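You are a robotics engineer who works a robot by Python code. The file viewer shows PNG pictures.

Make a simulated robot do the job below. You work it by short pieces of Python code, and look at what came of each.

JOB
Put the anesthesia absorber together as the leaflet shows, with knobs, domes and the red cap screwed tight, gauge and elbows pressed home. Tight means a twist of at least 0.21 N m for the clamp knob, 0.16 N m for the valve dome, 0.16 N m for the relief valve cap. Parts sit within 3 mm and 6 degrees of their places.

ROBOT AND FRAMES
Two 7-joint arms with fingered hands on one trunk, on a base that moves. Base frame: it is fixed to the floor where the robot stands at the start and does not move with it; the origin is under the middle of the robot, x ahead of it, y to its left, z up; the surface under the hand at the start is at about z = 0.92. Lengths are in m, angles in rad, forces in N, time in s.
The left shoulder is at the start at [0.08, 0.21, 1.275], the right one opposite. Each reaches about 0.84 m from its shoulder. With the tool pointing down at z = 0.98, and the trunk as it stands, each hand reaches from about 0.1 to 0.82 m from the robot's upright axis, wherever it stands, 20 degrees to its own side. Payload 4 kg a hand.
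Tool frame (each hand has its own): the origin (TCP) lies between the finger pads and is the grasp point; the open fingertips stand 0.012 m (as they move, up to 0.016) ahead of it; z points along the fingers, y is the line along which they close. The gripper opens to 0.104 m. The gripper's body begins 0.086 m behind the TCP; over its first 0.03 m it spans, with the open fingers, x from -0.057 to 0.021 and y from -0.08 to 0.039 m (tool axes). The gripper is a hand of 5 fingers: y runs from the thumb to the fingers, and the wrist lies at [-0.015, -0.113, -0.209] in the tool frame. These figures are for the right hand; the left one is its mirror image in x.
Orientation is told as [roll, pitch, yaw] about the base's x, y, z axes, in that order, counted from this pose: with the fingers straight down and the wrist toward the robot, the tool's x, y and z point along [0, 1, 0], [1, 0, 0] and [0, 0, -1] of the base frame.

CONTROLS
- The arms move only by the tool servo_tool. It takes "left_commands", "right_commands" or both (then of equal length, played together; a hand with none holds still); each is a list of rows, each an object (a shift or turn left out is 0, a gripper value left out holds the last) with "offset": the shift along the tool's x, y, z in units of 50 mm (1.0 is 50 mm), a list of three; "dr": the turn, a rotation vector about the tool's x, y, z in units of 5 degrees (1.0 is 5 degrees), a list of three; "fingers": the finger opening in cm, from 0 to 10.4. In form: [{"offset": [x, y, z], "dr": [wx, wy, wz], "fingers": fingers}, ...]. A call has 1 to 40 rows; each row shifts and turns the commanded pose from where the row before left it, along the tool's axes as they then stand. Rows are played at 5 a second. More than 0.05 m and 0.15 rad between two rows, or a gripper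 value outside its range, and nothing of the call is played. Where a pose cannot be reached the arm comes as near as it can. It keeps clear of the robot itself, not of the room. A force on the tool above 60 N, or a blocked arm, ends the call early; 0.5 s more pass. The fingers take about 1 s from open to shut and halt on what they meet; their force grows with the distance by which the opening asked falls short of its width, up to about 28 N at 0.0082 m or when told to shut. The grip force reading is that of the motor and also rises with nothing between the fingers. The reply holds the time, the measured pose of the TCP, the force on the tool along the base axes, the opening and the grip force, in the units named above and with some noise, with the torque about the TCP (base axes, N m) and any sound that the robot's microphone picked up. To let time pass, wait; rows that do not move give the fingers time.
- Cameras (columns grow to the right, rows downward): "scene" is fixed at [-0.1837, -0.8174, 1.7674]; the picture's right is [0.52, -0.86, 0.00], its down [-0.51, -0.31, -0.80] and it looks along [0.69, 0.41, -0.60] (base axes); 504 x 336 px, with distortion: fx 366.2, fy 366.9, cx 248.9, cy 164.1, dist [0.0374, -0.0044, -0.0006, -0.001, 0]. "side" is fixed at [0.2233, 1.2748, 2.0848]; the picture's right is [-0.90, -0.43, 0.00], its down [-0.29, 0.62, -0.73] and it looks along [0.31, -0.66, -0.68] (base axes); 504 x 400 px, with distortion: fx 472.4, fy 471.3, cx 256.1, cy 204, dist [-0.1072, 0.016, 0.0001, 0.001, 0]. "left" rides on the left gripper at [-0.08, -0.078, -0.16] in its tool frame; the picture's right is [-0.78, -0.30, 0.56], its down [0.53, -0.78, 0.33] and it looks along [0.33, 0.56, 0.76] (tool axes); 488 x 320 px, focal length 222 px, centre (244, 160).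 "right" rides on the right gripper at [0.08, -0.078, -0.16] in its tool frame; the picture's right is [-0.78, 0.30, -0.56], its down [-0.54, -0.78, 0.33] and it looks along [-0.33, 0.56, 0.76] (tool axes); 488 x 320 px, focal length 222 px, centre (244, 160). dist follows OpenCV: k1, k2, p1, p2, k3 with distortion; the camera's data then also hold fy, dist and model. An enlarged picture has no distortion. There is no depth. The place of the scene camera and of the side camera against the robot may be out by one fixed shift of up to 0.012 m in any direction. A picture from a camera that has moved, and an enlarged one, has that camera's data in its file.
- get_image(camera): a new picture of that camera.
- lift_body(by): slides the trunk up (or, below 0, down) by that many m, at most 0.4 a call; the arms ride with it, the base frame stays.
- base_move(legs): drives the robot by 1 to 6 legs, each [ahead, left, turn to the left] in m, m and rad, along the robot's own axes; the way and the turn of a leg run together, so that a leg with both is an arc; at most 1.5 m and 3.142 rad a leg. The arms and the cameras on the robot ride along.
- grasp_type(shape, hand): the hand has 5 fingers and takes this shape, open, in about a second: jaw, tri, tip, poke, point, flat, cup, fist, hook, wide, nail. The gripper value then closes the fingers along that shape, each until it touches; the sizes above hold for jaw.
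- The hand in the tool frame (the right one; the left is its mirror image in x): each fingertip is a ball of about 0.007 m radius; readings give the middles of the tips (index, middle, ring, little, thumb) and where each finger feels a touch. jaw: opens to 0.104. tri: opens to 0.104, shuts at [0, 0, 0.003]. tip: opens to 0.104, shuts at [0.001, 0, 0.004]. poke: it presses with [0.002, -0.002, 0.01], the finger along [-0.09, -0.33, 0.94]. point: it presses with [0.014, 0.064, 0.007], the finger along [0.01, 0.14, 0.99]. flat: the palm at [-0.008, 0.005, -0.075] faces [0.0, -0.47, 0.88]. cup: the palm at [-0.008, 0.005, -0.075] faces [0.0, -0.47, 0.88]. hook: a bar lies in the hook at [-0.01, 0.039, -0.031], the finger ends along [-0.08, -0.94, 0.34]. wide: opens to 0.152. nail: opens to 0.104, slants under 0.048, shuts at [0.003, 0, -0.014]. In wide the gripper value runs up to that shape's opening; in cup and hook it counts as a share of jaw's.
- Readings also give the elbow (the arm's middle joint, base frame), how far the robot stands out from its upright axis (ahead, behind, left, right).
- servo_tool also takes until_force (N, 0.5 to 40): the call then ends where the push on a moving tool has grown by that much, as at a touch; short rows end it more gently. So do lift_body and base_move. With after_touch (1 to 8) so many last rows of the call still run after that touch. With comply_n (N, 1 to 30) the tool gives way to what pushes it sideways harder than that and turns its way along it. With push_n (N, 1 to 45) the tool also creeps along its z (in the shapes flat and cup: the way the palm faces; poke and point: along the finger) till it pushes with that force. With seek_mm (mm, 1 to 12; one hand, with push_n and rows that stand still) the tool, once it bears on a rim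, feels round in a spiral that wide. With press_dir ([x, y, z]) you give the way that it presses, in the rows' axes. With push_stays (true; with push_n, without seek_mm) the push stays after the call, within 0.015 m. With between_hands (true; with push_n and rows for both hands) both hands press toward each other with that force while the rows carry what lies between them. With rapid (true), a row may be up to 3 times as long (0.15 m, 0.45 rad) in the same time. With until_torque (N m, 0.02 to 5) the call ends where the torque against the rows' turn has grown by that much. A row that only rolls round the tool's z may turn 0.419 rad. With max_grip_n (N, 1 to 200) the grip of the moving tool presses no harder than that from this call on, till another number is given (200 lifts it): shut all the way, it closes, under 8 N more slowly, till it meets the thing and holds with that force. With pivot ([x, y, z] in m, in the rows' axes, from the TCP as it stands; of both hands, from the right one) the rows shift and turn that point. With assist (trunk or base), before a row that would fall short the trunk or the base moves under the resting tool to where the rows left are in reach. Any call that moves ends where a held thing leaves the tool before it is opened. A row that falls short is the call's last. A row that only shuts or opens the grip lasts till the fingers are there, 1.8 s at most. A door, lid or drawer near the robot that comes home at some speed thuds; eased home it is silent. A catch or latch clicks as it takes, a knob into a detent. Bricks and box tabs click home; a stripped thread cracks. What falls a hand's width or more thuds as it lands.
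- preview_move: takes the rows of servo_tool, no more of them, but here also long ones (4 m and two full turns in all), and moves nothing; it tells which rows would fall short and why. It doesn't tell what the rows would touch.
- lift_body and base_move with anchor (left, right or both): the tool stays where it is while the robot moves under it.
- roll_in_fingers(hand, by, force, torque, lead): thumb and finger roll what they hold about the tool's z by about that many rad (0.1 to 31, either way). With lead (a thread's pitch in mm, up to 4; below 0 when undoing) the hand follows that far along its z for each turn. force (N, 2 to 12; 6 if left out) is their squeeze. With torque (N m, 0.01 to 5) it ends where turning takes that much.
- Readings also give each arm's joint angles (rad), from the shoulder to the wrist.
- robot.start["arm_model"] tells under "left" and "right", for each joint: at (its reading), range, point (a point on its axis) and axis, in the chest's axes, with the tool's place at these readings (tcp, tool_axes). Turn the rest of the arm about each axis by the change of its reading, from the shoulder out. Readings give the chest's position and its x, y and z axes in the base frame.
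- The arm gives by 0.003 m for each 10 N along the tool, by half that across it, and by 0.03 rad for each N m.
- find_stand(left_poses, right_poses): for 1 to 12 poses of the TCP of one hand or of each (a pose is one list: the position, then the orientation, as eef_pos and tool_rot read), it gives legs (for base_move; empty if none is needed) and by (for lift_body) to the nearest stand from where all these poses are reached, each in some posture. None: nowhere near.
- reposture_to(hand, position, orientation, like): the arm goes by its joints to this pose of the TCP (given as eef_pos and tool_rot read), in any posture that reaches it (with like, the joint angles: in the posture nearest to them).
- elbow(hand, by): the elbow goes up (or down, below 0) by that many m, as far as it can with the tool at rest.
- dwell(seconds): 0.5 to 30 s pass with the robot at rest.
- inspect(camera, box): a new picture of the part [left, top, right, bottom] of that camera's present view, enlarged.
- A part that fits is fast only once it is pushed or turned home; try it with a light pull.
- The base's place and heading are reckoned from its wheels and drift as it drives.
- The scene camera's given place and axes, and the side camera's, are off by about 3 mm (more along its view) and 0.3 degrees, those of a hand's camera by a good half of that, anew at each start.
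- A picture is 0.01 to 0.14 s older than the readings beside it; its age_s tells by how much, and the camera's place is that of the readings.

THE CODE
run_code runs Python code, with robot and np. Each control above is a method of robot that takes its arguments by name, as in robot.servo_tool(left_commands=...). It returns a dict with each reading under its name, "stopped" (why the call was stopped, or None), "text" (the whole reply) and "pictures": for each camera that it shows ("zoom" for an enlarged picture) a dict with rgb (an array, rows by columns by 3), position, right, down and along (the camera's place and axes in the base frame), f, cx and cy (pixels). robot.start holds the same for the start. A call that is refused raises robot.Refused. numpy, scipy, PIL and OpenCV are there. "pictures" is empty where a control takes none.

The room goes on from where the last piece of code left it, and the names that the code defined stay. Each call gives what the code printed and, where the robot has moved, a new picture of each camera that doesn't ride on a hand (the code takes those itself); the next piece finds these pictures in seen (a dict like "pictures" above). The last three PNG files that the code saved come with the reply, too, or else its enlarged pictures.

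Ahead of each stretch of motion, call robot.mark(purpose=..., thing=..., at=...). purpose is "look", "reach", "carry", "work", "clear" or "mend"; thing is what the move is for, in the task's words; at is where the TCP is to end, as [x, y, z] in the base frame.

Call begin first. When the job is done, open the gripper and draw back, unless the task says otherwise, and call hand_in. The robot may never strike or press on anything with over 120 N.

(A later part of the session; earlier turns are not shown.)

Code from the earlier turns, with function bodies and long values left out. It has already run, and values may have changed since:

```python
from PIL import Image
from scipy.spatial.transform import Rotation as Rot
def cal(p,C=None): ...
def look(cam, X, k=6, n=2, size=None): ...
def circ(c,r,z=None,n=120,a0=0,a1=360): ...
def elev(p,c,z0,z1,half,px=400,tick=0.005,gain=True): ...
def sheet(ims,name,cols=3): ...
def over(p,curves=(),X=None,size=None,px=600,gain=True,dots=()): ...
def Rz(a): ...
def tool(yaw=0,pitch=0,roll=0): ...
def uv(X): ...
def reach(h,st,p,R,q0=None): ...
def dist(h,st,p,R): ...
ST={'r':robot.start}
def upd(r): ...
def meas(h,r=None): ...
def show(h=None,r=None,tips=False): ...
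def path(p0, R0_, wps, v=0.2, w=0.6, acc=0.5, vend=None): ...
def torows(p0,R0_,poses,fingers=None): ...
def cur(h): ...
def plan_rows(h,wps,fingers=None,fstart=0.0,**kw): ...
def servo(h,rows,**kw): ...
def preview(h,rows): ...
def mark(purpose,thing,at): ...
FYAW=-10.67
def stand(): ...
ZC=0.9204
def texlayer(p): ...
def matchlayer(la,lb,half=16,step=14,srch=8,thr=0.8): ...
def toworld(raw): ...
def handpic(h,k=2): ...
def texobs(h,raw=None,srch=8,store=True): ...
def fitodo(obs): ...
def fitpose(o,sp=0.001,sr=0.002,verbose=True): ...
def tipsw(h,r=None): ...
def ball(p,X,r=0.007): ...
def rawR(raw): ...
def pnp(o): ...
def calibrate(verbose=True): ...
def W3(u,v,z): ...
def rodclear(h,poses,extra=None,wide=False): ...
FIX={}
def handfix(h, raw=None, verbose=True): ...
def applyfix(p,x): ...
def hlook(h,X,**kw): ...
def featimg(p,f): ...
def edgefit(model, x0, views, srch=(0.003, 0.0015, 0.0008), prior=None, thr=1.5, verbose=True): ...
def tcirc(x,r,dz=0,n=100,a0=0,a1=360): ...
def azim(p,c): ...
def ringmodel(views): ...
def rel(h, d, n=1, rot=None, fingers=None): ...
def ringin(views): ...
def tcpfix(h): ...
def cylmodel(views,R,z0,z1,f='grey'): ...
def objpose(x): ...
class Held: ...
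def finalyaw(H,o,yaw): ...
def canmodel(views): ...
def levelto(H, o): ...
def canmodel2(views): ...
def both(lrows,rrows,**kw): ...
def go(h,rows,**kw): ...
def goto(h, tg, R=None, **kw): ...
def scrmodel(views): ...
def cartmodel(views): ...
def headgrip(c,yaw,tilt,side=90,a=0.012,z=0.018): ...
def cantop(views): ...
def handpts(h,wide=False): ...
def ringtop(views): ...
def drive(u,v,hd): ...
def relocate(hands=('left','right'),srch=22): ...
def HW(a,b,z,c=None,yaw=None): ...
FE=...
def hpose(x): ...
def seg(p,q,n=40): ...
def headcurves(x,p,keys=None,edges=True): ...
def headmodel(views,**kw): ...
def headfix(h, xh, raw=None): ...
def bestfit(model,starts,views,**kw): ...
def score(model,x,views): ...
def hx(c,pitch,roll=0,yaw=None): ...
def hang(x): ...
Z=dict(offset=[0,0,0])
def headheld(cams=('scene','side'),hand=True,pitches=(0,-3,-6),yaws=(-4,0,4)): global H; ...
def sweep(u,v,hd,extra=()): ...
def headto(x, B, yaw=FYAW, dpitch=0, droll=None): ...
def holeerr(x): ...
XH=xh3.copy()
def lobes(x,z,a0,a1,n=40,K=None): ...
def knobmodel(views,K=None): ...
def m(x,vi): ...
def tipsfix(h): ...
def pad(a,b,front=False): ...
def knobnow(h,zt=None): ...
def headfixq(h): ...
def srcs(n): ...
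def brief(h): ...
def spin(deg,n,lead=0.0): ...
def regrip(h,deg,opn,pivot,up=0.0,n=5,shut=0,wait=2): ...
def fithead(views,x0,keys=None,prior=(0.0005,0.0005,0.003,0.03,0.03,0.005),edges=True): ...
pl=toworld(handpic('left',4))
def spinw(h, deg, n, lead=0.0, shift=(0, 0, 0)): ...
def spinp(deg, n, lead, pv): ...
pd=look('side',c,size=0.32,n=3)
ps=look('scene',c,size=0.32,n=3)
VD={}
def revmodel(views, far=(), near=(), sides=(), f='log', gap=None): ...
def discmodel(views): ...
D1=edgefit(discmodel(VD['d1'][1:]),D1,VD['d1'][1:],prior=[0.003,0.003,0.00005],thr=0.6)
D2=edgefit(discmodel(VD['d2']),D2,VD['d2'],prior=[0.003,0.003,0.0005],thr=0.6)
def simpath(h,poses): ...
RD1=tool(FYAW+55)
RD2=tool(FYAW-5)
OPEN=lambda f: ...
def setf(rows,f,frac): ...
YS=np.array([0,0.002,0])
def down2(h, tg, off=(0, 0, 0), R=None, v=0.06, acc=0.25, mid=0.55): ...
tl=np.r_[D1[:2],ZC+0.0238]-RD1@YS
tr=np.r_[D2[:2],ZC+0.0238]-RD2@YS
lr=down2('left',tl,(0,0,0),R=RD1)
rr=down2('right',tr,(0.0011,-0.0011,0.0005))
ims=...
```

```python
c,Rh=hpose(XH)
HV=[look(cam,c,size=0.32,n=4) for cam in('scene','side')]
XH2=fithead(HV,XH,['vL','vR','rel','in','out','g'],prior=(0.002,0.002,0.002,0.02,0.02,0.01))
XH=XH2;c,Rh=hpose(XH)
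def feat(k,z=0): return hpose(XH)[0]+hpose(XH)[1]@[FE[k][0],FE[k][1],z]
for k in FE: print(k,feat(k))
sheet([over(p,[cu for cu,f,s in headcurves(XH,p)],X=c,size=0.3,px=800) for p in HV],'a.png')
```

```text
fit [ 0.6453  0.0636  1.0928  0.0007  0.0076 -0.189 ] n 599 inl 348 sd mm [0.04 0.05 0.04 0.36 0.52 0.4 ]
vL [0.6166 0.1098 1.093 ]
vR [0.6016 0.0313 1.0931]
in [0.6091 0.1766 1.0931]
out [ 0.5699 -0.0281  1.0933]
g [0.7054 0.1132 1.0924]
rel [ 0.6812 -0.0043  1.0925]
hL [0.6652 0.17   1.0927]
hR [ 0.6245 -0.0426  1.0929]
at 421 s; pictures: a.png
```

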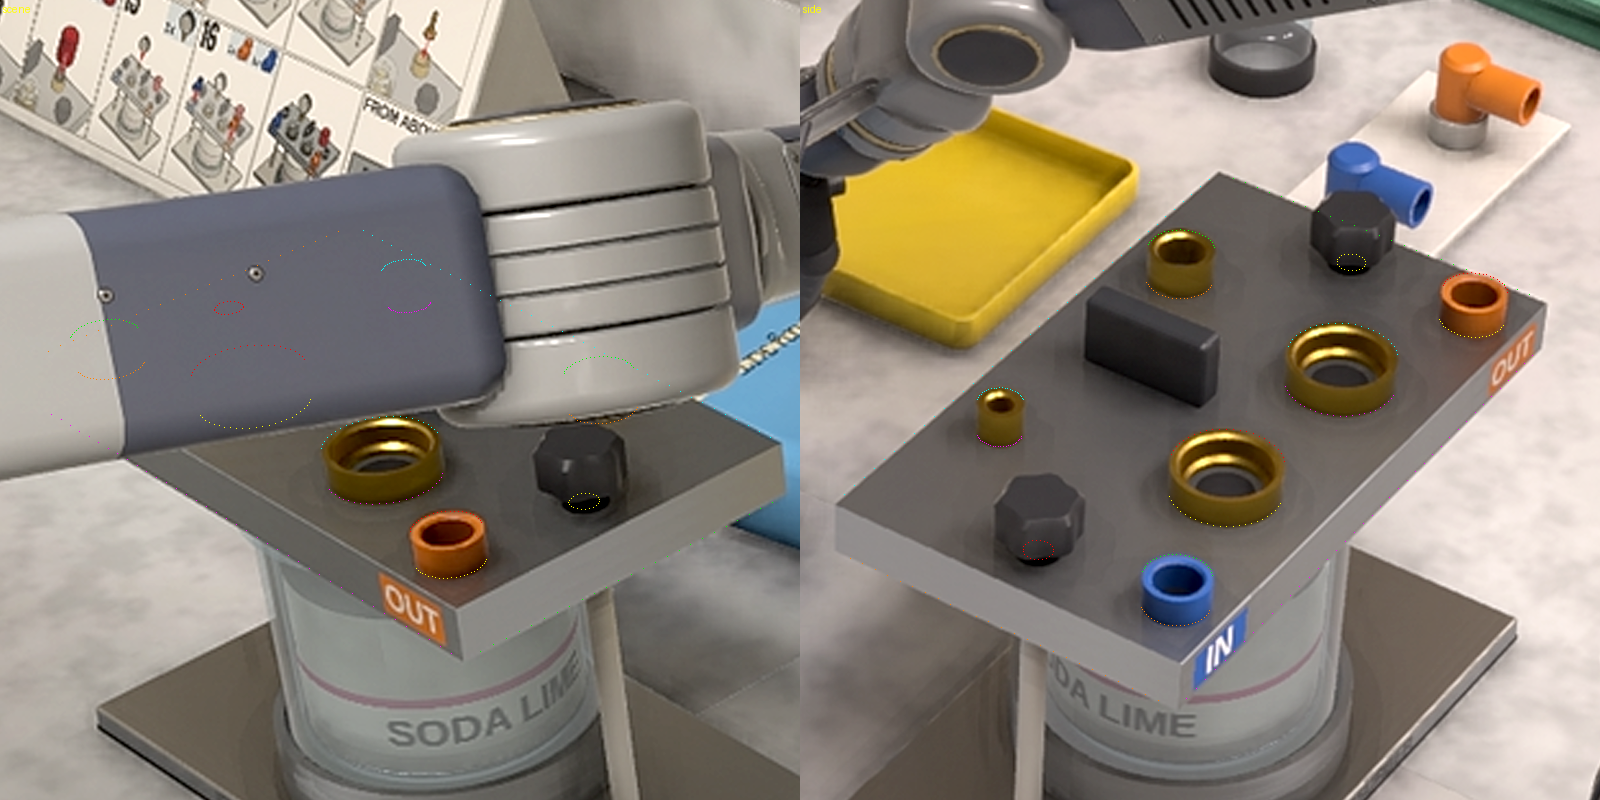

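```python
pl_,Rl_=meas('left');pr_,Rr_=meas('right')
RVR=tool(45);RVL=tool(-60)
VR=feat('vR');VL=feat('vL')
wr=[(pr_+[0,0,0.03],Rr_),(np.array([0.82,-0.075,1.13]),tool(0)),(np.array([0.66,-0.005,1.172]),tool(35)),(VR+[0,0,0.062],RVR),(VR+[0,0,0.042],RVR)]
wl=[(pl_+[0,0,0.03],Rl_),(np.array([0.78,0.62,1.10]),tool(30)),(np.array([0.73,0.44,1.15]),tool(10))]
lr=plan_rows('left',wl,v=0.2,w=0.6,acc=0.3)[0];rr=plan_rows('right',wr,v=0.2,w=0.6,acc=0.3)[0]
mark('carry','yellow discs',wr[-1][0])
r=both(lr,rr+[Z])
show(tips=True)
def views3(h,X,size=0.09,z0=-0.015,z1=0.06,half=0.035,px=500,curves=()):
    V=[look(cam,np.asarray(X)+[0,0,0.02],size=size,n=3) for cam in('scene','side')]
    ims=[elev(p,X,X[2]+z0,X[2]+z1,half,px=px) for p in V]
    ph=look(h,np.asarray(X)+[0,0,0.02],size=size)
    ims.append(over(ph,curves,X=np.asarray(X)+[0,0,0.02],size=size*0.9,px=ims[0].shape[0]))
    return V+[ph],ims
V,ims=views3('right',VR)
sheet(ims,'a.png',cols=3)
```

```text
left p [0.7314 0.4397 1.1492] ypr [10.23 -0.11  0.29] F [-0.6, 0.3, -0.1] T [0.01, 0.01, 0.01] w 0.0017 g 7.3 elb [0.453 0.687 1.331] q [ 1.28  1.76 -1.36  2.    1.24 -1.4   1.13]
   tips [[-9.2, 4.0, 3.1], [8.1, 7.3, 4.0], [24.8, -5.5, -66.5], [37.4, -4.8, -71.0], [0.6, -9.0, 2.2]]
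right p [0.6027 0.0329 1.1341] ypr [44.73 -0.23 -0.11] F [0.5, 0.8, -0.6] T [-0.01, 0.02, 0.01] w 0.0028 g 7.2 elb [ 0.381 -0.247  1.159] q [ 0.87  1.2  -1.02  2.02  1.41 -1.56  0.03]
   tips [[9.0, 6.3, 4.2], [-8.9, 3.0, 3.5], [-25.3, -5.1, -65.8], [-37.8, -6.4, -69.8], [0.1, -9.9, 2.2]]
t 427.3 chest z 1.2796 ['left_touch: [[-0.0038, 0.003, 0.0037], [0.0049, 0.0046, 0.0041], -, -, [-0.0001, -0.0033, 0.0036]]', 'right_touch: [[0.0056, 0.0032, 0.0047], [-0.005, 0.0027, 0.0026], -, -, [0.0013, -0.0043, 0.002]]', "left joints allow a turn about the tool's z of: [2.618, -0.175]", "right joints allow a turn about the tool's z of: [2.269, -2.793]"]
at 427 s; pictures: scene, side, a.png
```

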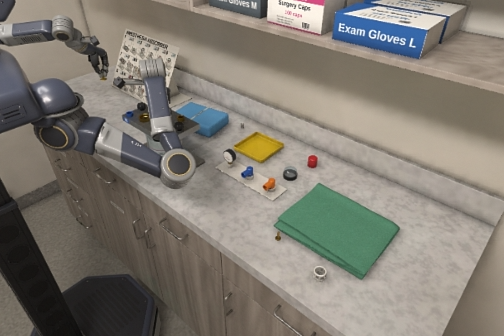

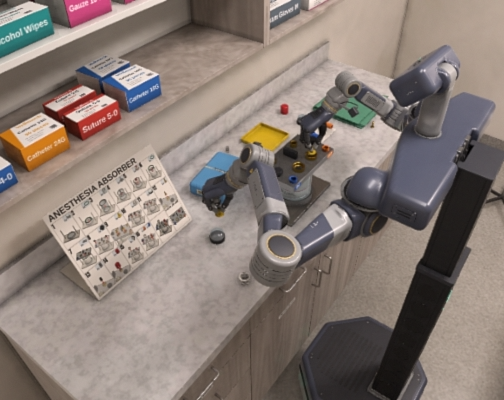

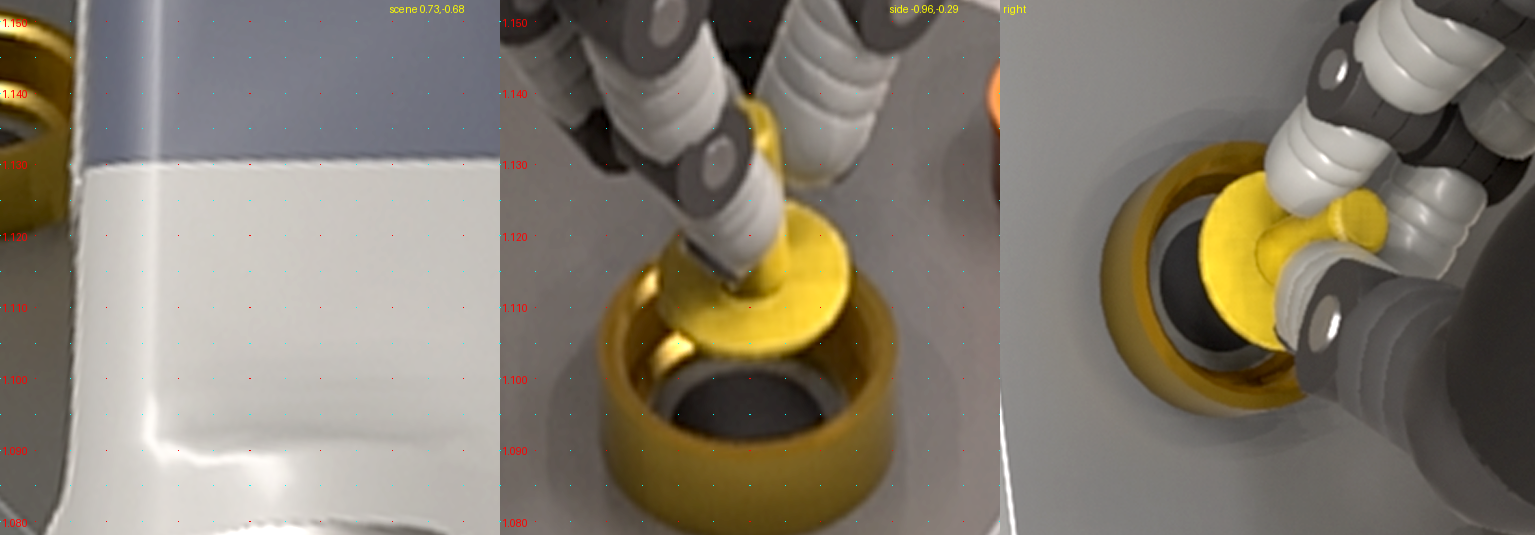

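```python
def hfix(h,keys=None,raw=None,edges=True):
    # hand camera pose from the head's features
    p=toworld(raw or handpic(h,4))
    def m(x,vi):
        Rf=Rot.from_rotvec(x[3:]).as_matrix();o=p['position']
        return [((cu-o-x[:3])@Rf+o,f,s) for cu,f,s in headcurves(XH,p,keys=keys,edges=edges)]
    x=edgefit(m,np.zeros(6),[p],srch=(0.005,0.003,0.0015,0.0008),prior=[0.002]*3+[0.002]*3,thr=0.6,verbose=False)
    print(h,'head fix mm',np.round(x[:3]*1000,2),'mrad',np.round(x[3:]*1000,2));FIX[h]=x
    return applyfix(p,x)
ph=hfix('right',['vL','vR','g','in','rel'])
vs=[V[1],ph]
dm=revmodel(vs,far=[(0.0135,0.0025,30),(0.005,0.0238)],near=[(0.0135,0.0003)],sides=[(0.005,0.004,0.023)],f='yellow')
pt,Rt=tcpfix('right')
x=edgefit(dm,np.r_[pt-[0,0,0.023],0,0],vs,prior=[0.003,0.003,0.003,0.1,0.1],thr=0.6,srch=(0.003,0.0015,0.0008))
print('tcp',pt,'disc-seat mm',(x[:3]-VR)*1000,'tilt',np.degrees(x[3:]))
sheet([over(p,[c for c,f,s in dm(x,i)]+[cu for cu,f,s in headcurves(XH,p)],X=VR+[0,0,0.02],size=s_,px=700) for i,(p,s_) in enumerate(zip(vs,(0.07,0.12)))],'a.png')
```

```text
right head fix mm [-2.53  0.17 -0.09] mrad [ 1.16  0.14 -5.01]
fit [ 0.6007  0.0315  1.113  -0.0685  0.0169] n 173 inl 113 sd mm [0.06 0.06 0.09 4.33 4.55]
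tcp [0.6001 0.0327 1.134 ] disc-seat mm [-0.8343  0.2227 19.9101] tilt [-3.9239  0.9708]
at 427 s; pictures: a.png
```

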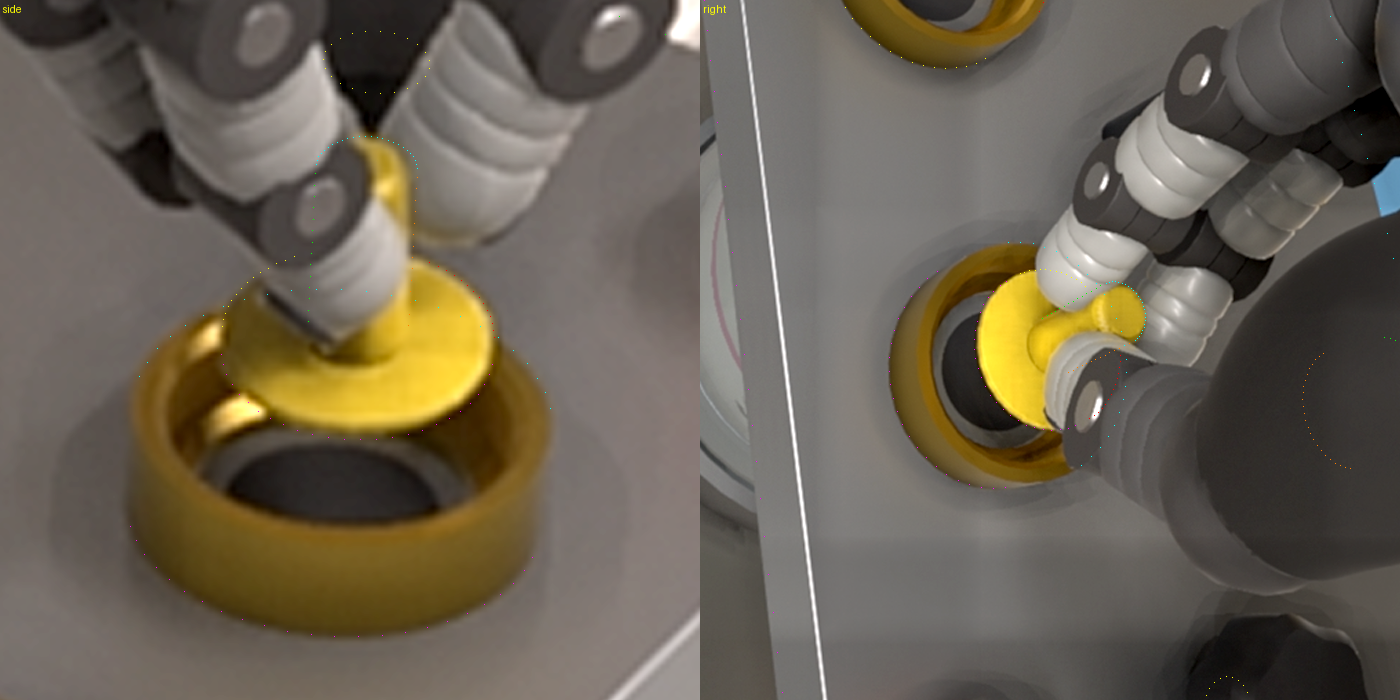

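```python
def lower(h,xo,tg,level=True,v=0.04,yaw=0.0,mid=0.45,acc=0.25):
    # xo: fitted pose of the held thing (pos, tilt rx, ry); move it to tg, levelling on the first part of the way
    p0,R_=meas(h);pt,Rt=tcpfix(h)
    dR=Rz(yaw)@(Rot.from_rotvec([-xo[3],-xo[4],0]).as_matrix() if level and len(xo)>3 else np.eye(3))
    p1=np.asarray(tg)+dR@(pt-xo[:3]);d=p1-pt
    return plan_rows(h,[(p0+d*[1,1,mid],dR@R_),(p0+d,dR@R_)],v=v,acc=acc,w=0.25)[0]
rows=lower('right',x,VR+[0,0,-0.0005],v=0.025)
mark('carry','yellow discs',VR+[0,0,0.021])
r=servo('right',rows,until_force=2)
show('right',tips=True)
V,ims=views3('right',VR)
sheet(ims[1:],'a.png',cols=3)
```

```text
right p [0.603  0.0303 1.1152] ypr [44.73 -3.61  1.95] F [-0.6, 0.4, 0.7] T [0.01, 0.03, 0.01] w 0.0022 g 6.6 elb [ 0.356 -0.242  1.137] q [ 0.95  1.09 -1.07  2.04  1.38 -1.5  -0.05]
   tips [[9.0, 6.3, 4.2], [-8.5, 3.2, 4.0], [-25.3, -5.1, -65.8], [-37.8, -6.4, -69.8], [0.1, -9.9, 2.2]]
t 428.8 chest z 1.2807 ['left_touch: [[-0.0039, 0.0029, 0.0038], [0.0049, 0.0035, 0.0034], -, -, [0.0001, -0.0035, 0.0027]]', 'right_touch: [[0.0051, 0.0029, 0.0041], [-0.0035, 0.0022, 0.0047], -, -, [0.0009, -0.0041, 0.0017]]', "right joints allow a turn about the tool's z of: [2.618, -3.142]"]
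at 429 s; pictures: scene, side, a.png
```

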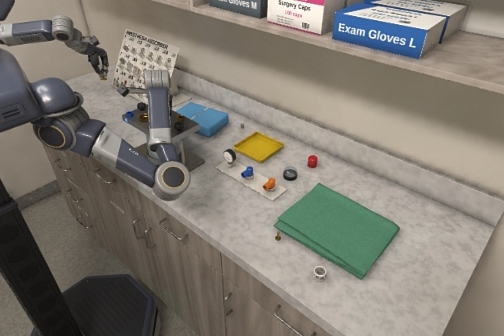

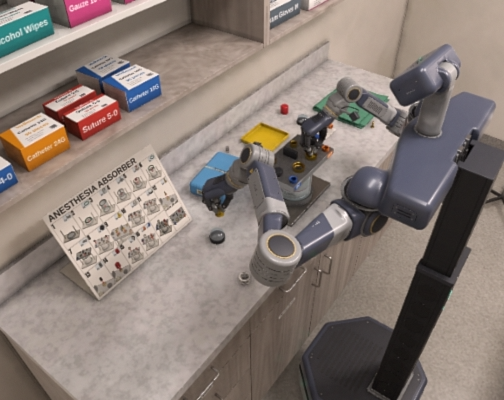

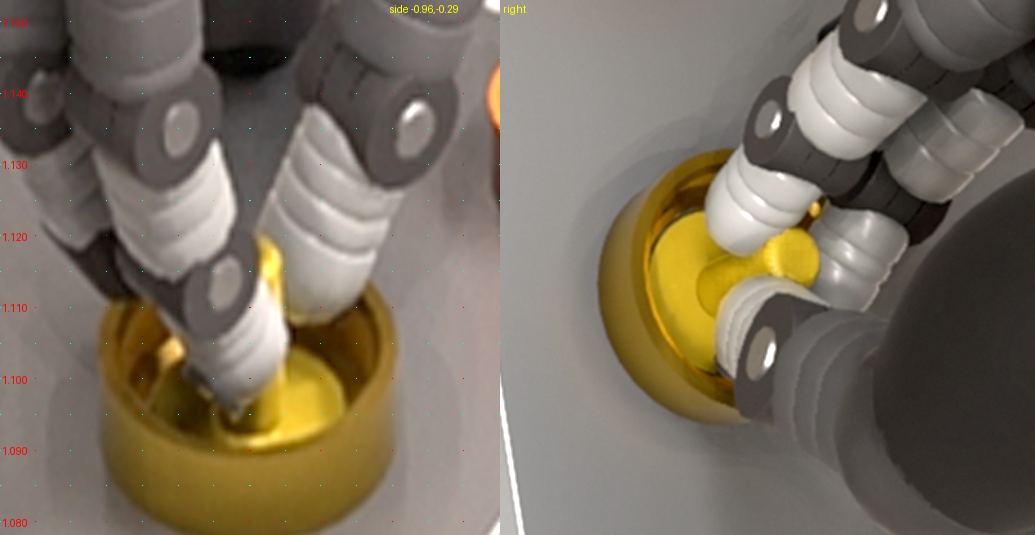

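```python
CL=np.array([0.634,0.4845,ZC]);CR=np.array([0.4405,-0.660,ZC])
ims=[];VC={}
for nm,D in(('cl',CL),('cr',CR)):
    VC[nm]=[look(cam,D+[0,0,0.012],size=0.07,n=4) for cam in('scene','side')]
    ims+=[elev(p,D,ZC-0.025,ZC+0.05,0.03,px=400) for p in VC[nm]]
sheet(ims,'a.png',cols=4)
st=stand()
for yw in(-40,-50,-60,-70,-80):
    for pit in(0,-8): print(yw,pit,round(dist('right',st,CR+[0,0,0.024],tool(FYAW+yw,pit)),3),end=' | ')
print(ST['r']['trunk travel left (down, up)'])
```

```text
-40 0 0.604 | -40 -8 0.584 | -50 0 0.593 | -50 -8 0.572 | -60 0 0.587 | -60 -8 0.564 | -70 0 0.584 | -70 -8 0.561 | -80 0 0.585 | -80 -8 0.564 | [-0.657, 0.183]
at 429 s; pictures: a.png
```

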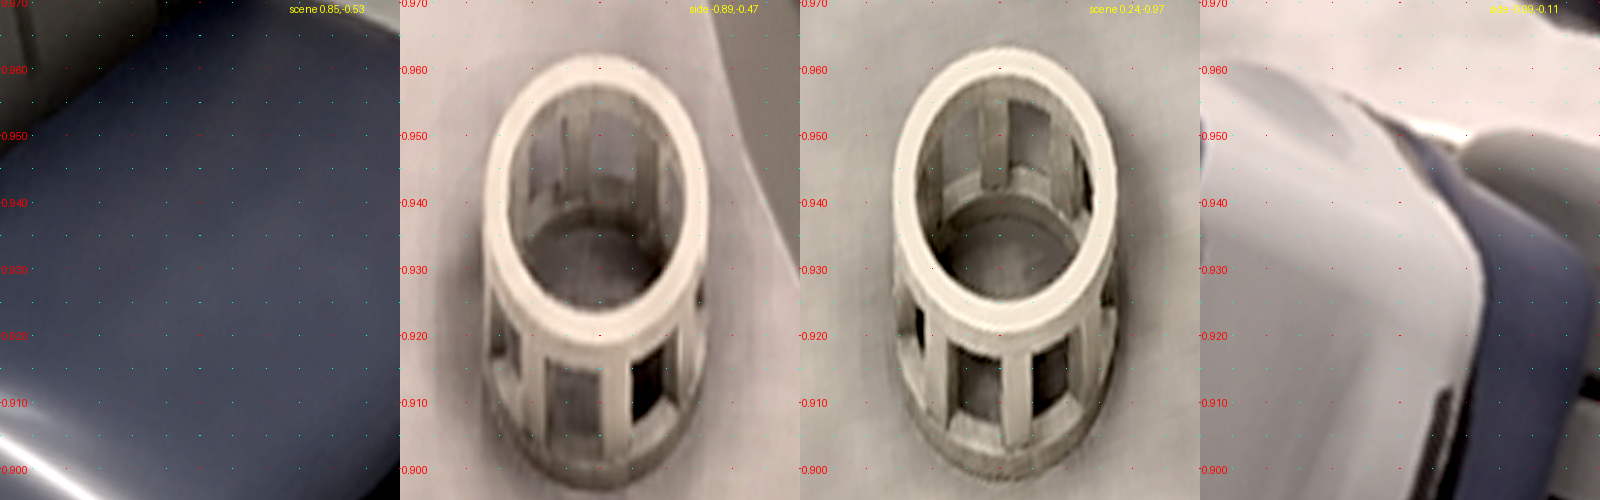

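```python
def cagemodel(views): return revmodel(views,far=[(0.0167,0.0218),(0.0135,0.022)],near=[(0.0167,0.0003),(0.0135,0.022)],sides=[],f='log')
CL=edgefit(cagemodel(VC['cl'][1:]),CL,VC['cl'][1:],prior=[0.003,0.003,0.00005],thr=0.6)
CR=edgefit(cagemodel(VC['cr'][:1]),CR,VC['cr'][:1],prior=[0.003,0.003,0.00005],thr=0.6)
pl_,Rl_=meas('left');pr_,Rr_=meas('right')
for pit in (0,-4):
    RCR=tool(FYAW-68,pit)
    wr=[(pr_+[0,0,0.04],Rr_),(np.array([0.56,-0.12,1.17]),tool(20)),(np.array([0.47,-0.52,1.07]),tool(-60)),(CR+[0,0,0.05],RCR),(CR+[0,0,0.022],RCR)]
    rows,poses=plan_rows('right',wr,v=0.25,w=0.7)
    print(len(rows),preview('right',rows))
sheet([over(p,[c for c,f,s in cagemodel([p])(D,0)],X=D+[0,0,0.01],size=0.06,px=400) for p,D in((VC['cl'][1],CL),(VC['cr'][0],CR))],'a.png')
```

```text
fit [0.634  0.4857 0.9204] n 102 inl 85 sd mm [0.06 0.07 0.05]
fit [ 0.4408 -0.6607  0.9204] n 98 inl 81 sd mm [0.06 0.05 0.05]
22 every row is in reach
22 every row is in reach
at 429 s; pictures: scene, side, a.png
```

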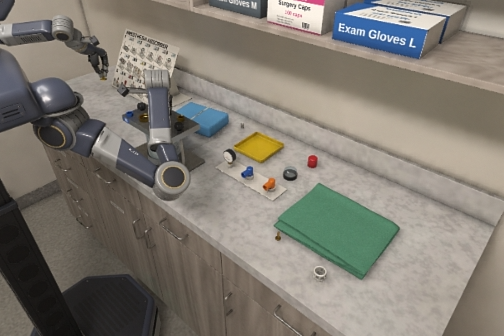

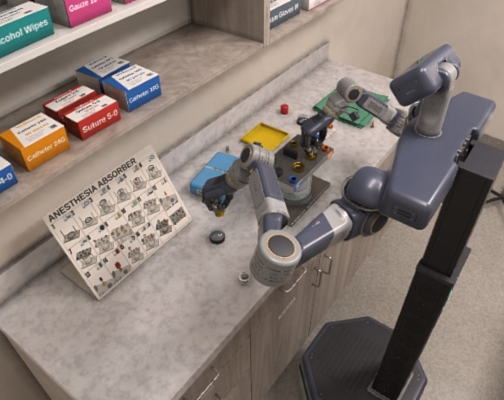

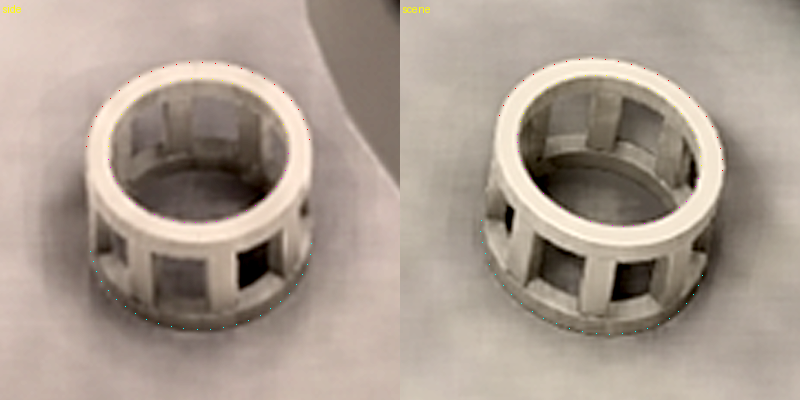

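```python
mark('clear','yellow discs',VR+[0,0,0.06])
p0,R_=meas('right')
rows=[dict(offset=[0,0,-0.02],fingers=1.15)]+torows(p0,R_,path(p0,R_,[(p0+[0,0,0.035],None)],v=0.08,acc=0.3))
r=servo('right',rows)
show('right')
V,ims=views3('right',VR)
sheet(ims[1:],'a.png',cols=3)
```

```text
STOPPED: stopped in row 3 (left hand): the held thing left the tool; the commanded pose is now the measured one
right p [0.6029 0.0308 1.1153] ypr [44.61 -3.44  2.01] F [0.0, 0.2, 0.4] T [0.03, -0.02, 0.02] w 0.0103 g 0.1 elb [ 0.355 -0.241  1.134] q [ 0.94  1.09 -1.06  2.04  1.38 -1.5  -0.05]
t 430.5 chest z 1.2807 ["right joints allow a turn about the tool's z of: [2.618, -3.142]", 'heard: thud', 'stopped in row 3 (left hand): the held thing left the tool; the commanded pose is now the measured one']
at 431 s; pictures: scene, side, a.png
```

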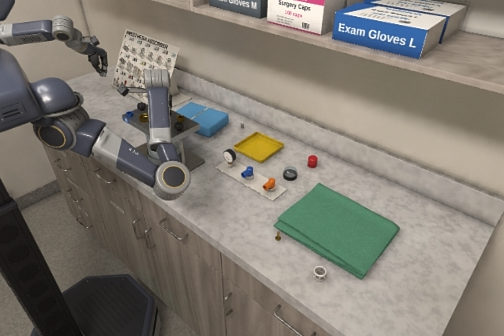

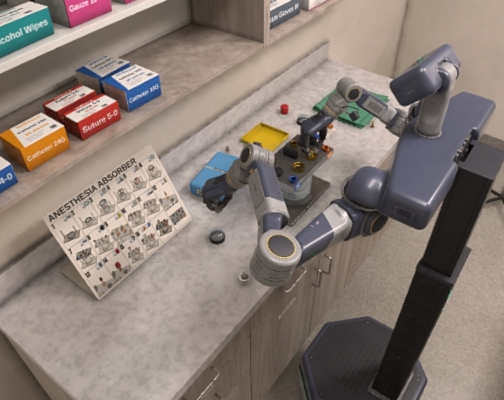

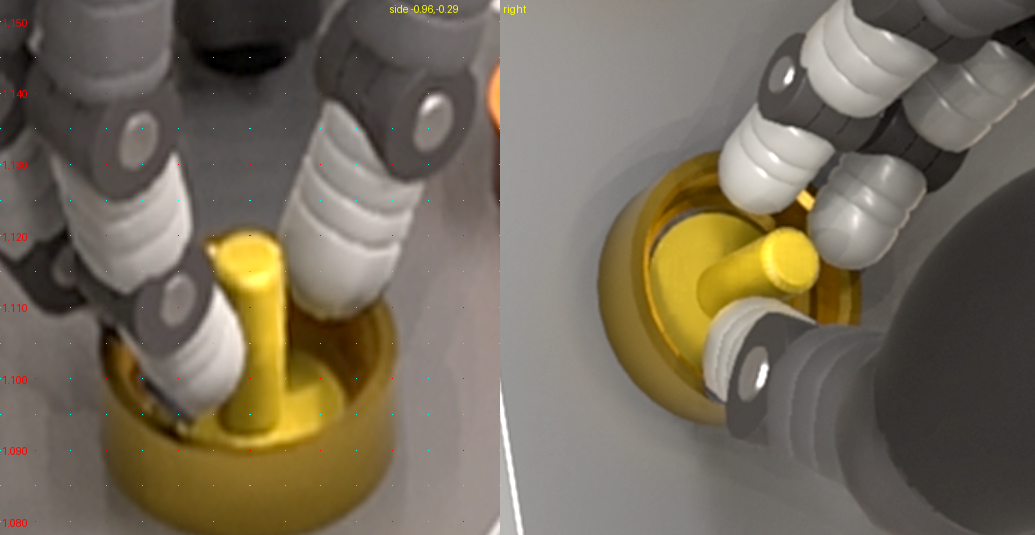

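```python
show('left',tips=True)
print(ST['r']['left_touch'])
pl=toworld(handpic('left',2))
pd=look('side',[0.7,0.45,0.93],size=0.7,n=2)
ps=look('scene',[0.7,0.45,0.93],size=0.9,n=2)
Image.fromarray(np.asarray(pl['rgb']).astype(np.uint8)).save('a.png')
sheet([over(pd,px=900),over(ps,px=900)],'b.png')
```

```text
STOPPED: stopped in row 3 (left hand): the held thing left the tool; the commanded pose is now the measured one
left p [0.7314 0.4397 1.1493] ypr [10.23 -0.11  0.29] F [0.6, 0.6, -0.4] T [-0.02, 0.0, 0.0] w 0.0 g 7.2 elb [0.454 0.687 1.333] q [ 1.28  1.75 -1.36  2.    1.24 -1.4   1.14]
   tips [[-7.8, 1.6, 2.5], [8.8, 1.6, 2.0], [25.0, -4.8, -65.5], [37.4, -4.8, -71.0], [0.2, -1.9, -0.2]]
t 430.5 chest z 1.2807 ["right joints allow a turn about the tool's z of: [2.618, -3.142]", 'heard: thud', 'stopped in row 3 (left hand): the held thing left the tool; the commanded pose is now the measured one']
Traceback (most recent call last):
  File "code144", line 2, in <module>
    print(ST['r']['left_touch'])
          ~~~~~~~^^^^^^^^^^^^^^
KeyError: 'left_touch'
at 431 s; pictures: none, as the robot has not moved
```

```python
pl=toworld(handpic('left',2))
pd=look('side',[0.7,0.45,0.93],size=0.7,n=2)
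ps=look('scene',[0.7,0.45,0.93],size=0.9,n=2)
Image.fromarray(np.asarray(pl['rgb']).astype(np.uint8)).save('a.png')
sheet([over(pd,px=900),over(ps,px=900)],'b.png')
```

```text
at 431 s; pictures: a.png, b.png
```

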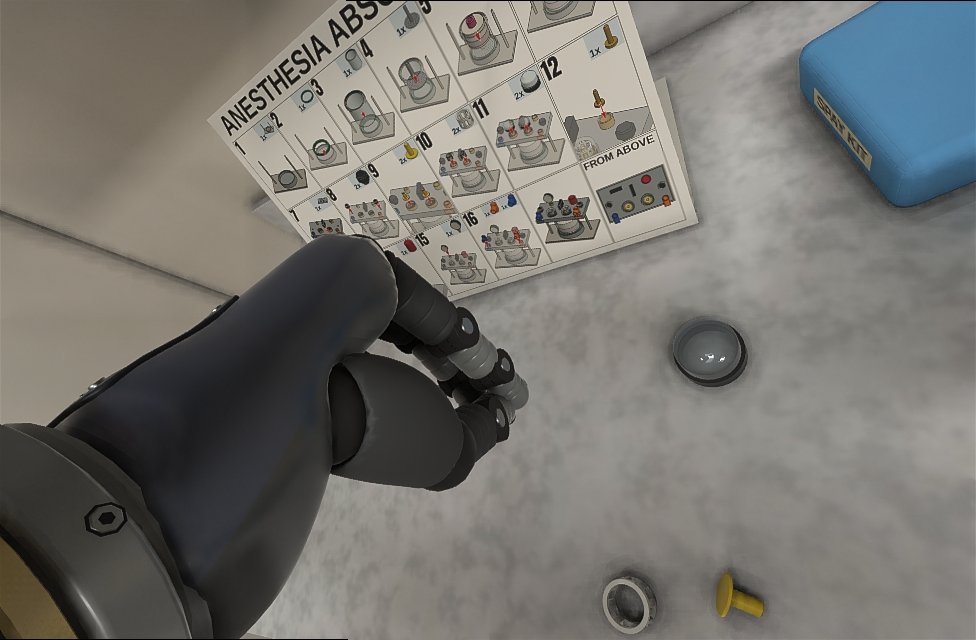

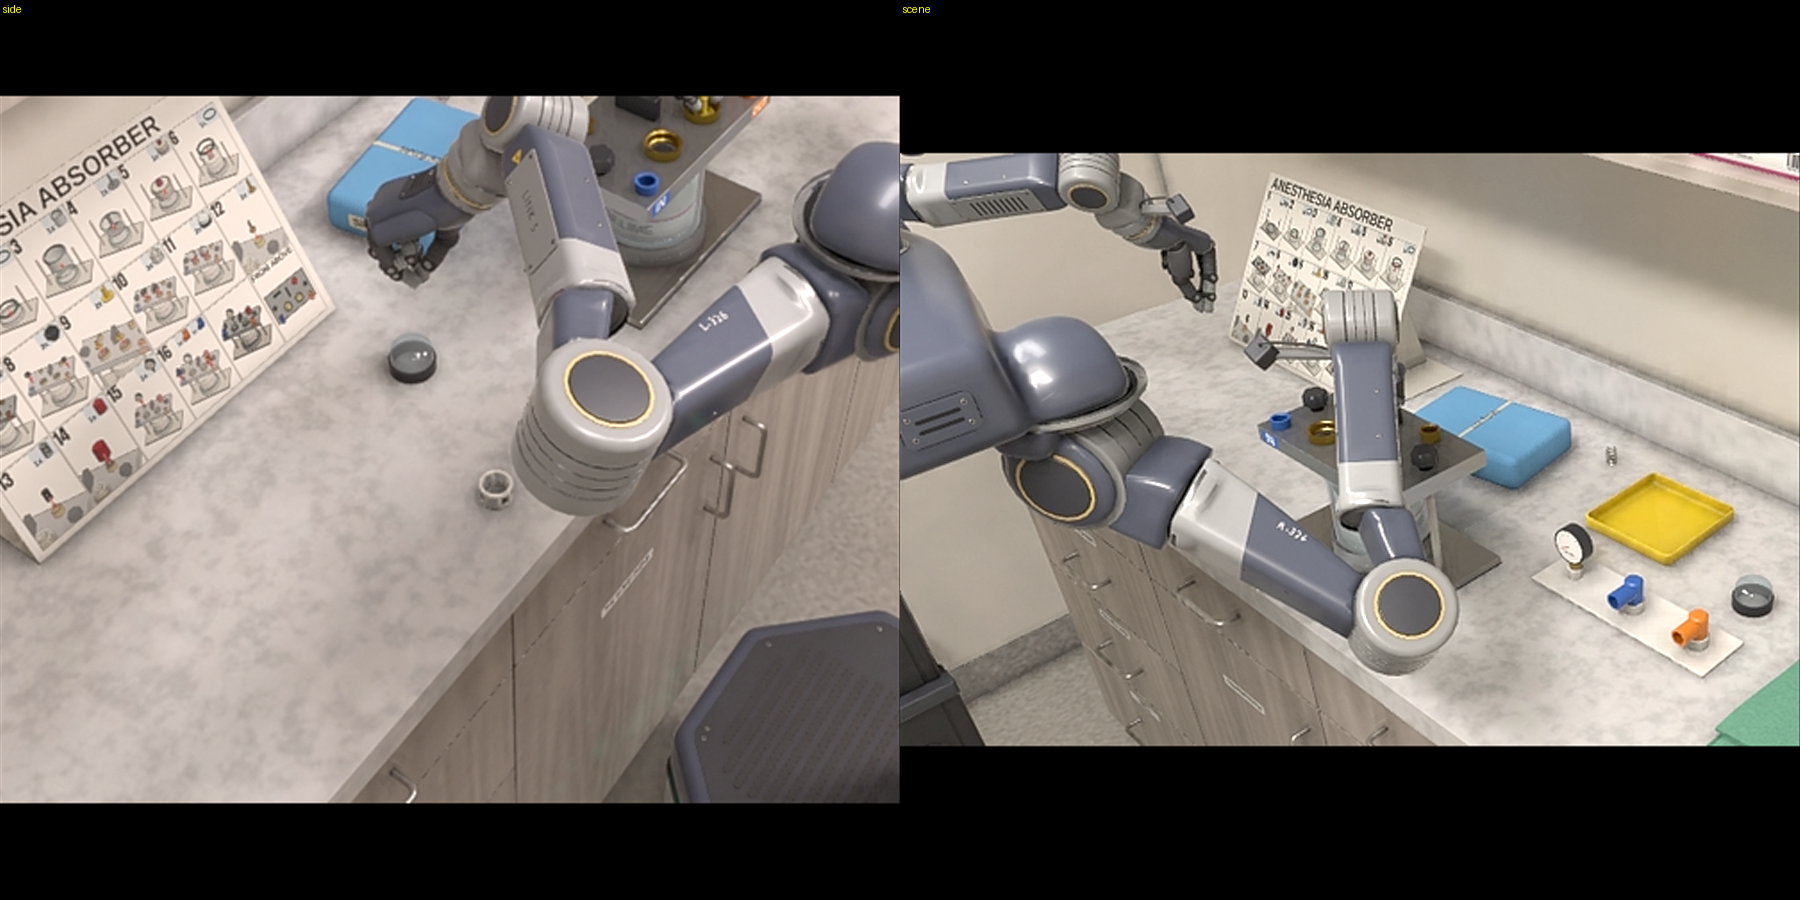

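```python
def hit(p,u,v,z):
    q=cal(p);d=q['along']+q['right']*(u-q['cx'])/q['f']+q['down']*(v-q['cy'])/q['f'];return q['position']+d*(z-q['position'][2])/d[2]
plf=handfix('left')
k=plf['rgb'].shape[1]/976
a=hit(plf,724*k,595*k,ZC+0.0125);b=hit(plf,762*k,609*k,ZC+0.005)
print(a,b,np.linalg.norm(a-b),np.degrees(np.arctan2(*(b-a)[1::-1])),uv(a),uv(b),'cage',hit(plf,626*k,605*k,ZC+0.022))
p1=hlook('left',(a+b)/2,size=0.08);p2=hlook('left',(a+b)/2,size=0.08)
sheet([over(p,X=(a+b)/2,size=0.08,px=500) for p in(p1,p2)],'a.png')
```

```text
left n 588 map-minus-seen mm [-1.08 -0.31] mad [0.21 0.22] at [0.78 0.49]
left cam shift mm [-0.45  0.37  0.34] rot mrad [-1.7   1.43  0.43] res 0.2
[0.6323 0.4194 0.9329] [0.6215 0.401  0.9254] 0.022580771460430523 -120.31938907399233 [0.5378 0.5351] [0.5309 0.515 ] cage [0.6342 0.4848 0.9424]
at 431 s; pictures: a.png
```

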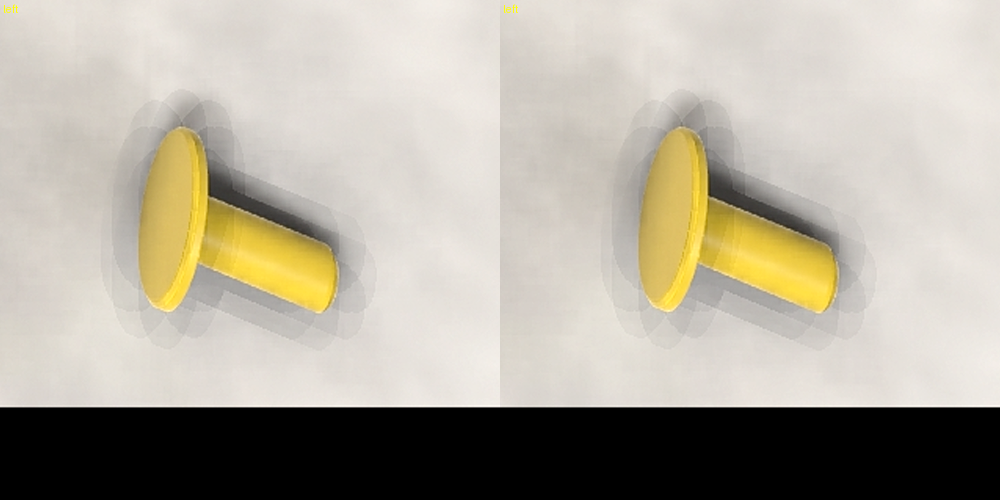

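```python
def axisR(az,el):
    A=np.array([np.cos(el)*np.cos(az),np.cos(el)*np.sin(az),np.sin(el)]);yy=np.array([-np.sin(az),np.cos(az),0]);return np.c_[np.cross(yy,A),yy,A]
def lying(views):
    def m(x,vi):
        Rm=axisR(x[3],x[4]);o=np.asarray(x[:3]);d=Rm.T@(cal(views[vi])['position']-o);a=np.degrees(np.arctan2(d[1],d[0]));out=[]
        zf,zn=(0.0025,0) if d[2]>0 else (0,0.0025)
        out.append((circ([0,0,zf],0.0135,n=30,a0=a+95,a1=a+265)@Rm.T+o,'yellow',0))
        for s in(-1,1):
            out.append((circ([0,0,zn],0.0135,n=14,a0=a+s*35,a1=a+s*85)@Rm.T+o,'yellow',0))
            an=np.radians(a+s*90);out.append((np.c_[np.full(16,0.005*np.cos(an)),np.full(16,0.005*np.sin(an)),np.linspace(0.01,0.023,16)]@Rm.T+o,'yellow',0))
        return out
    return m
XD=edgefit(lying([p1]),np.r_[a[:2],ZC+0.0134,np.radians(-120),np.radians(-21.6)],[p1],prior=[0.003,0.003,0.0001,0.2,0.01],thr=0.6)
print(np.degrees(XD[3:]))
def leanR(az,th):
    # tool with pinch axis across azimuth az, body leaning toward az by th deg
    y=np.array([np.cos(az+np.pi/2),np.sin(az+np.pi/2),0]);z=-(np.cos(np.radians(th))*np.array([0,0,1.])+np.sin(np.radians(th))*np.array([np.cos(az),np.sin(az),0]))
    return np.c_[np.cross(y,z),y,z]
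G=XD[:3]+axisR(XD[3],XD[4])[:,2]*0.0135;print(G)
st=stand();q=np.array(ST['r']['left_joint angles'])
for th in(0,20,30,40,45,0,-20,-35,-45):
    Rg=leanR(XD[3],th);ok,q,P=reach('left',st,G-Rg@[0,0,0.004],Rg,q);print(th,ok,np.round(q,2),np.round(P[3],3),np.round(P[5],3),round(dist('left',st,G,Rg),3))
sheet([over(p1,[c for c,f,s in lying([p1])(XD,0)],X=G,size=0.06,px=500)],'a.png')
```

```text
fit [ 0.6328  0.4202  0.9338 -2.1189 -0.3814] n 78 inl 63 sd mm [0.11 0.05 0.1  6.22 6.77]
[-121.4023  -21.8538]
[0.6263 0.4095 0.9288]
0 True [ 1.63  1.33 -2.11  2.14  0.79 -0.67  0.45] [0.355 0.707 1.22 ] [0.537 0.481 1.142] 0.256
20 True [ 1.6   1.1  -2.21  2.26  0.16 -1.07  0.6 ] [0.364 0.686 1.157] [0.499 0.418 1.134] 0.222
30 True [ 1.53  1.01 -2.31  2.27 -0.11 -1.26  0.62] [0.379 0.671 1.132] [0.481 0.389 1.121] 0.22
40 True [ 1.45  0.92 -2.41  2.24 -0.35 -1.44  0.63] [0.397 0.654 1.111] [0.464 0.361 1.102] 0.229
45 True [ 1.41  0.88 -2.45  2.21 -0.45 -1.52  0.62] [0.406 0.645 1.102] [0.456 0.349 1.09 ] 0.237
0 True [ 1.62  1.35 -2.12  2.14  0.78 -0.65  0.47] [0.358 0.708 1.225] [0.537 0.481 1.142] 0.256
-20 True [ 1.58  1.49 -2.17  1.91  1.86 -0.42 -0.27] [0.373 0.712 1.269] [0.575 0.543 1.124] 0.314
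-35 True [ 1.65  1.29 -2.05  1.71  2.15 -0.74 -0.55] [0.349 0.705 1.208] [0.6   0.584 1.095] 0.364
-45 True [ 1.64  1.2  -2.01  1.56  2.28 -0.92 -0.62] [0.349 0.697 1.181] [0.614 0.606 1.069] 0.398
at 431 s; pictures: a.png
```

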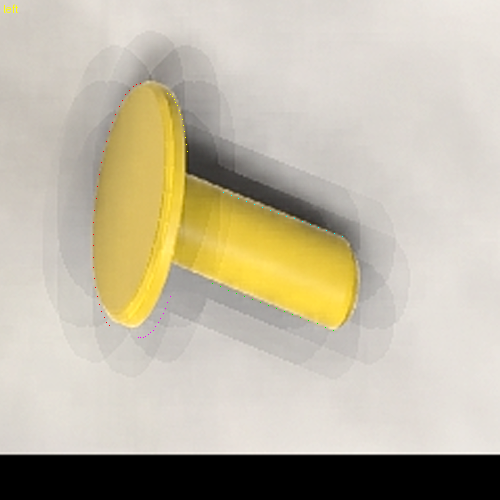

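```python
mark('mend','yellow disc',G)
r=upd(robot.grasp_type(shape='tip',hand='left'))
show(tips=True)
pl_,Rl_=meas('left');pr_,Rr_=meas('right')
RG=leanR(XD[3],35)
hov=G-RG@[0,0,0.004+0.03]
wl=[(np.array([0.66,0.41,1.04]),leanR(XD[3],15)),(hov,RG)]
lr,lp=plan_rows('left',wl,v=0.2,w=0.6,fingers=2.6)
print(len(lr),preview('left',lr))
print(preview('left',plan_rows('left',wl+[(G-RG@[0,0,0.004],RG),(G+[0.02,0,0.03],leanR(XD[3],0)),(G+[0.04,0,0.015],leanR(XD[3],-35))],v=0.2,w=0.7)[0]))
sheet([over(toworld(handpic('left',1)),px=500)],'a.png')
```

```text
left p [0.7314 0.4398 1.1493] ypr [10.23 -0.11  0.29] F [0.6, 1.3, 0.4] T [0.01, -0.02, 0.02] w 0.0961 g 0.0 elb [0.454 0.687 1.333] q [ 1.28  1.75 -1.36  2.    1.24 -1.4   1.14]
   tips [[-3.0, 53.5, 4.4], [9.1, -5.8, -46.0], [24.9, -7.3, -56.9], [36.4, -6.5, -64.1], [-0.1, -54.2, 3.3]]
right p [0.6028 0.0308 1.1153] ypr [44.61 -3.44  2.01] F [0.4, 1.1, 0.0] T [-0.01, 0.03, -0.03] w 0.0104 g 0.0 elb [ 0.355 -0.241  1.134] q [ 0.94  1.09 -1.06  2.04  1.38 -1.5  -0.05]
   tips [[9.1, 12.5, 4.3], [-9.3, 12.4, 4.3], [-25.3, -7.7, -55.7], [-35.5, -7.7, -61.5], [0.1, -13.8, 3.4]]
t 432.0 chest z 1.2807 []
13 every row is in reach
every row is in reach
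at 432 s; pictures: scene, side, a.png
```

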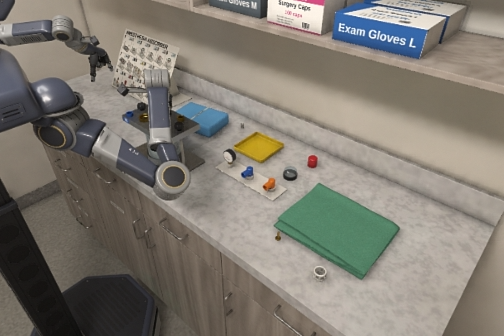

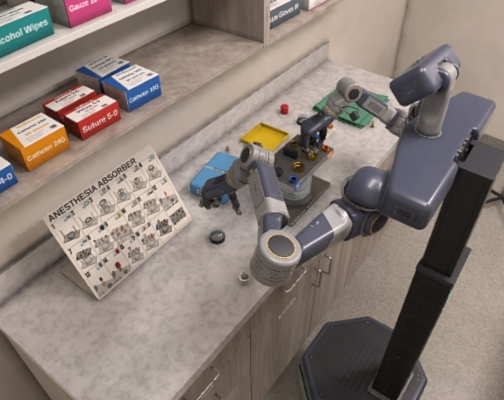

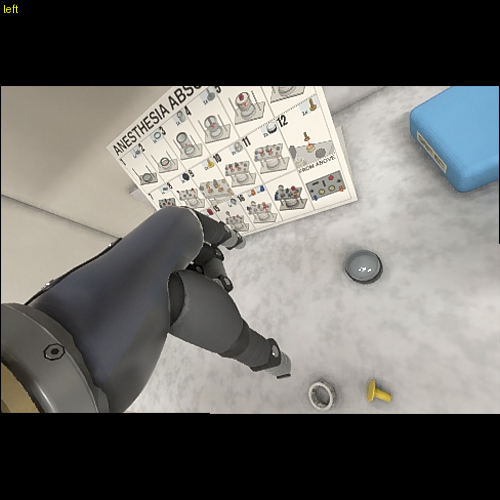

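```python
RCR=tool(FYAW-68)
wr=[(pr_+[0,0,0.04],Rr_),(np.array([0.56,-0.12,1.17]),tool(20)),(np.array([0.47,-0.52,1.07]),tool(-60)),(CR+[0,0,0.048],RCR)]
rr=setf(plan_rows('right',wr,v=0.25,w=0.7)[0],5.4,0.3)
mark('mend','yellow disc',hov)
r=both(lr,rr+[Z])
show(tips=True)
V,ims=views3('right',CR)
pl=handfix('left')
VS=[look(cam,G+[0,0,0.015],size=0.1,n=3) for cam in('scene','side')]
ims2=[over(p,[c for c,f,s in lying([p])(XD,0)]+[ball(p,t) for t in tipsfix('left')[[0,4]]],X=G+[0,0,0.015],size=0.1,px=500) for p in VS+[pl]]
sheet(ims+ims2,'a.png',cols=3)
pd=look('side',VR,size=0.1);sheet([over(pd,[c for c,f,s in discmodel([pd])(VR,0)],X=VR+[0,0,0.01],size=0.07,px=400)],'b.png')
```

```text
left p [0.616  0.3939 0.9582] ypr [-31.76   0.23  35.01] F [-1.2, -0.1, -0.5] T [-0.02, 0.01, -0.06] w 0.0258 g 0.0 elb [0.475 0.664 1.175] q [ 1.19  1.18 -2.28  2.35 -0.06 -1.53  0.88]
   tips [[-0.2, 19.5, 4.1], [8.8, -4.4, -47.9], [24.8, -6.9, -54.4], [36.9, -8.5, -61.9], [-0.8, -20.2, 2.4]]
right p [ 0.4406 -0.661   0.9683] ypr [-78.46   0.06   0.06] F [-0.6, -0.8, 0.6] T [0.03, -0.01, -0.05] w 0.0532 g 0.1 elb [ 0.271 -0.281  1.175] q [ 1.29  1.27 -0.87  0.4   0.67 -0.92  0.26]
   tips [[9.4, 34.0, 4.0], [-8.6, 33.9, 3.4], [-25.3, -7.7, -55.7], [-35.5, -7.7, -61.5], [1.1, -34.6, 3.5]]
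t 437.6 chest z 1.2741 ["left joints allow a turn about the tool's z of: [0.873, -1.571]", "right joints allow a turn about the tool's z of: [0.524, -0.349]"]
left n 516 map-minus-seen mm [-0.52  2.33] mad [0.36 0.36] at [0.93 0.7 ]
left cam shift mm [-0.94  1.55 -0.07] rot mrad [ 0.42 -0.03  0.18] res 0.2
at 438 s; pictures: scene, side, a.png, b.png
```

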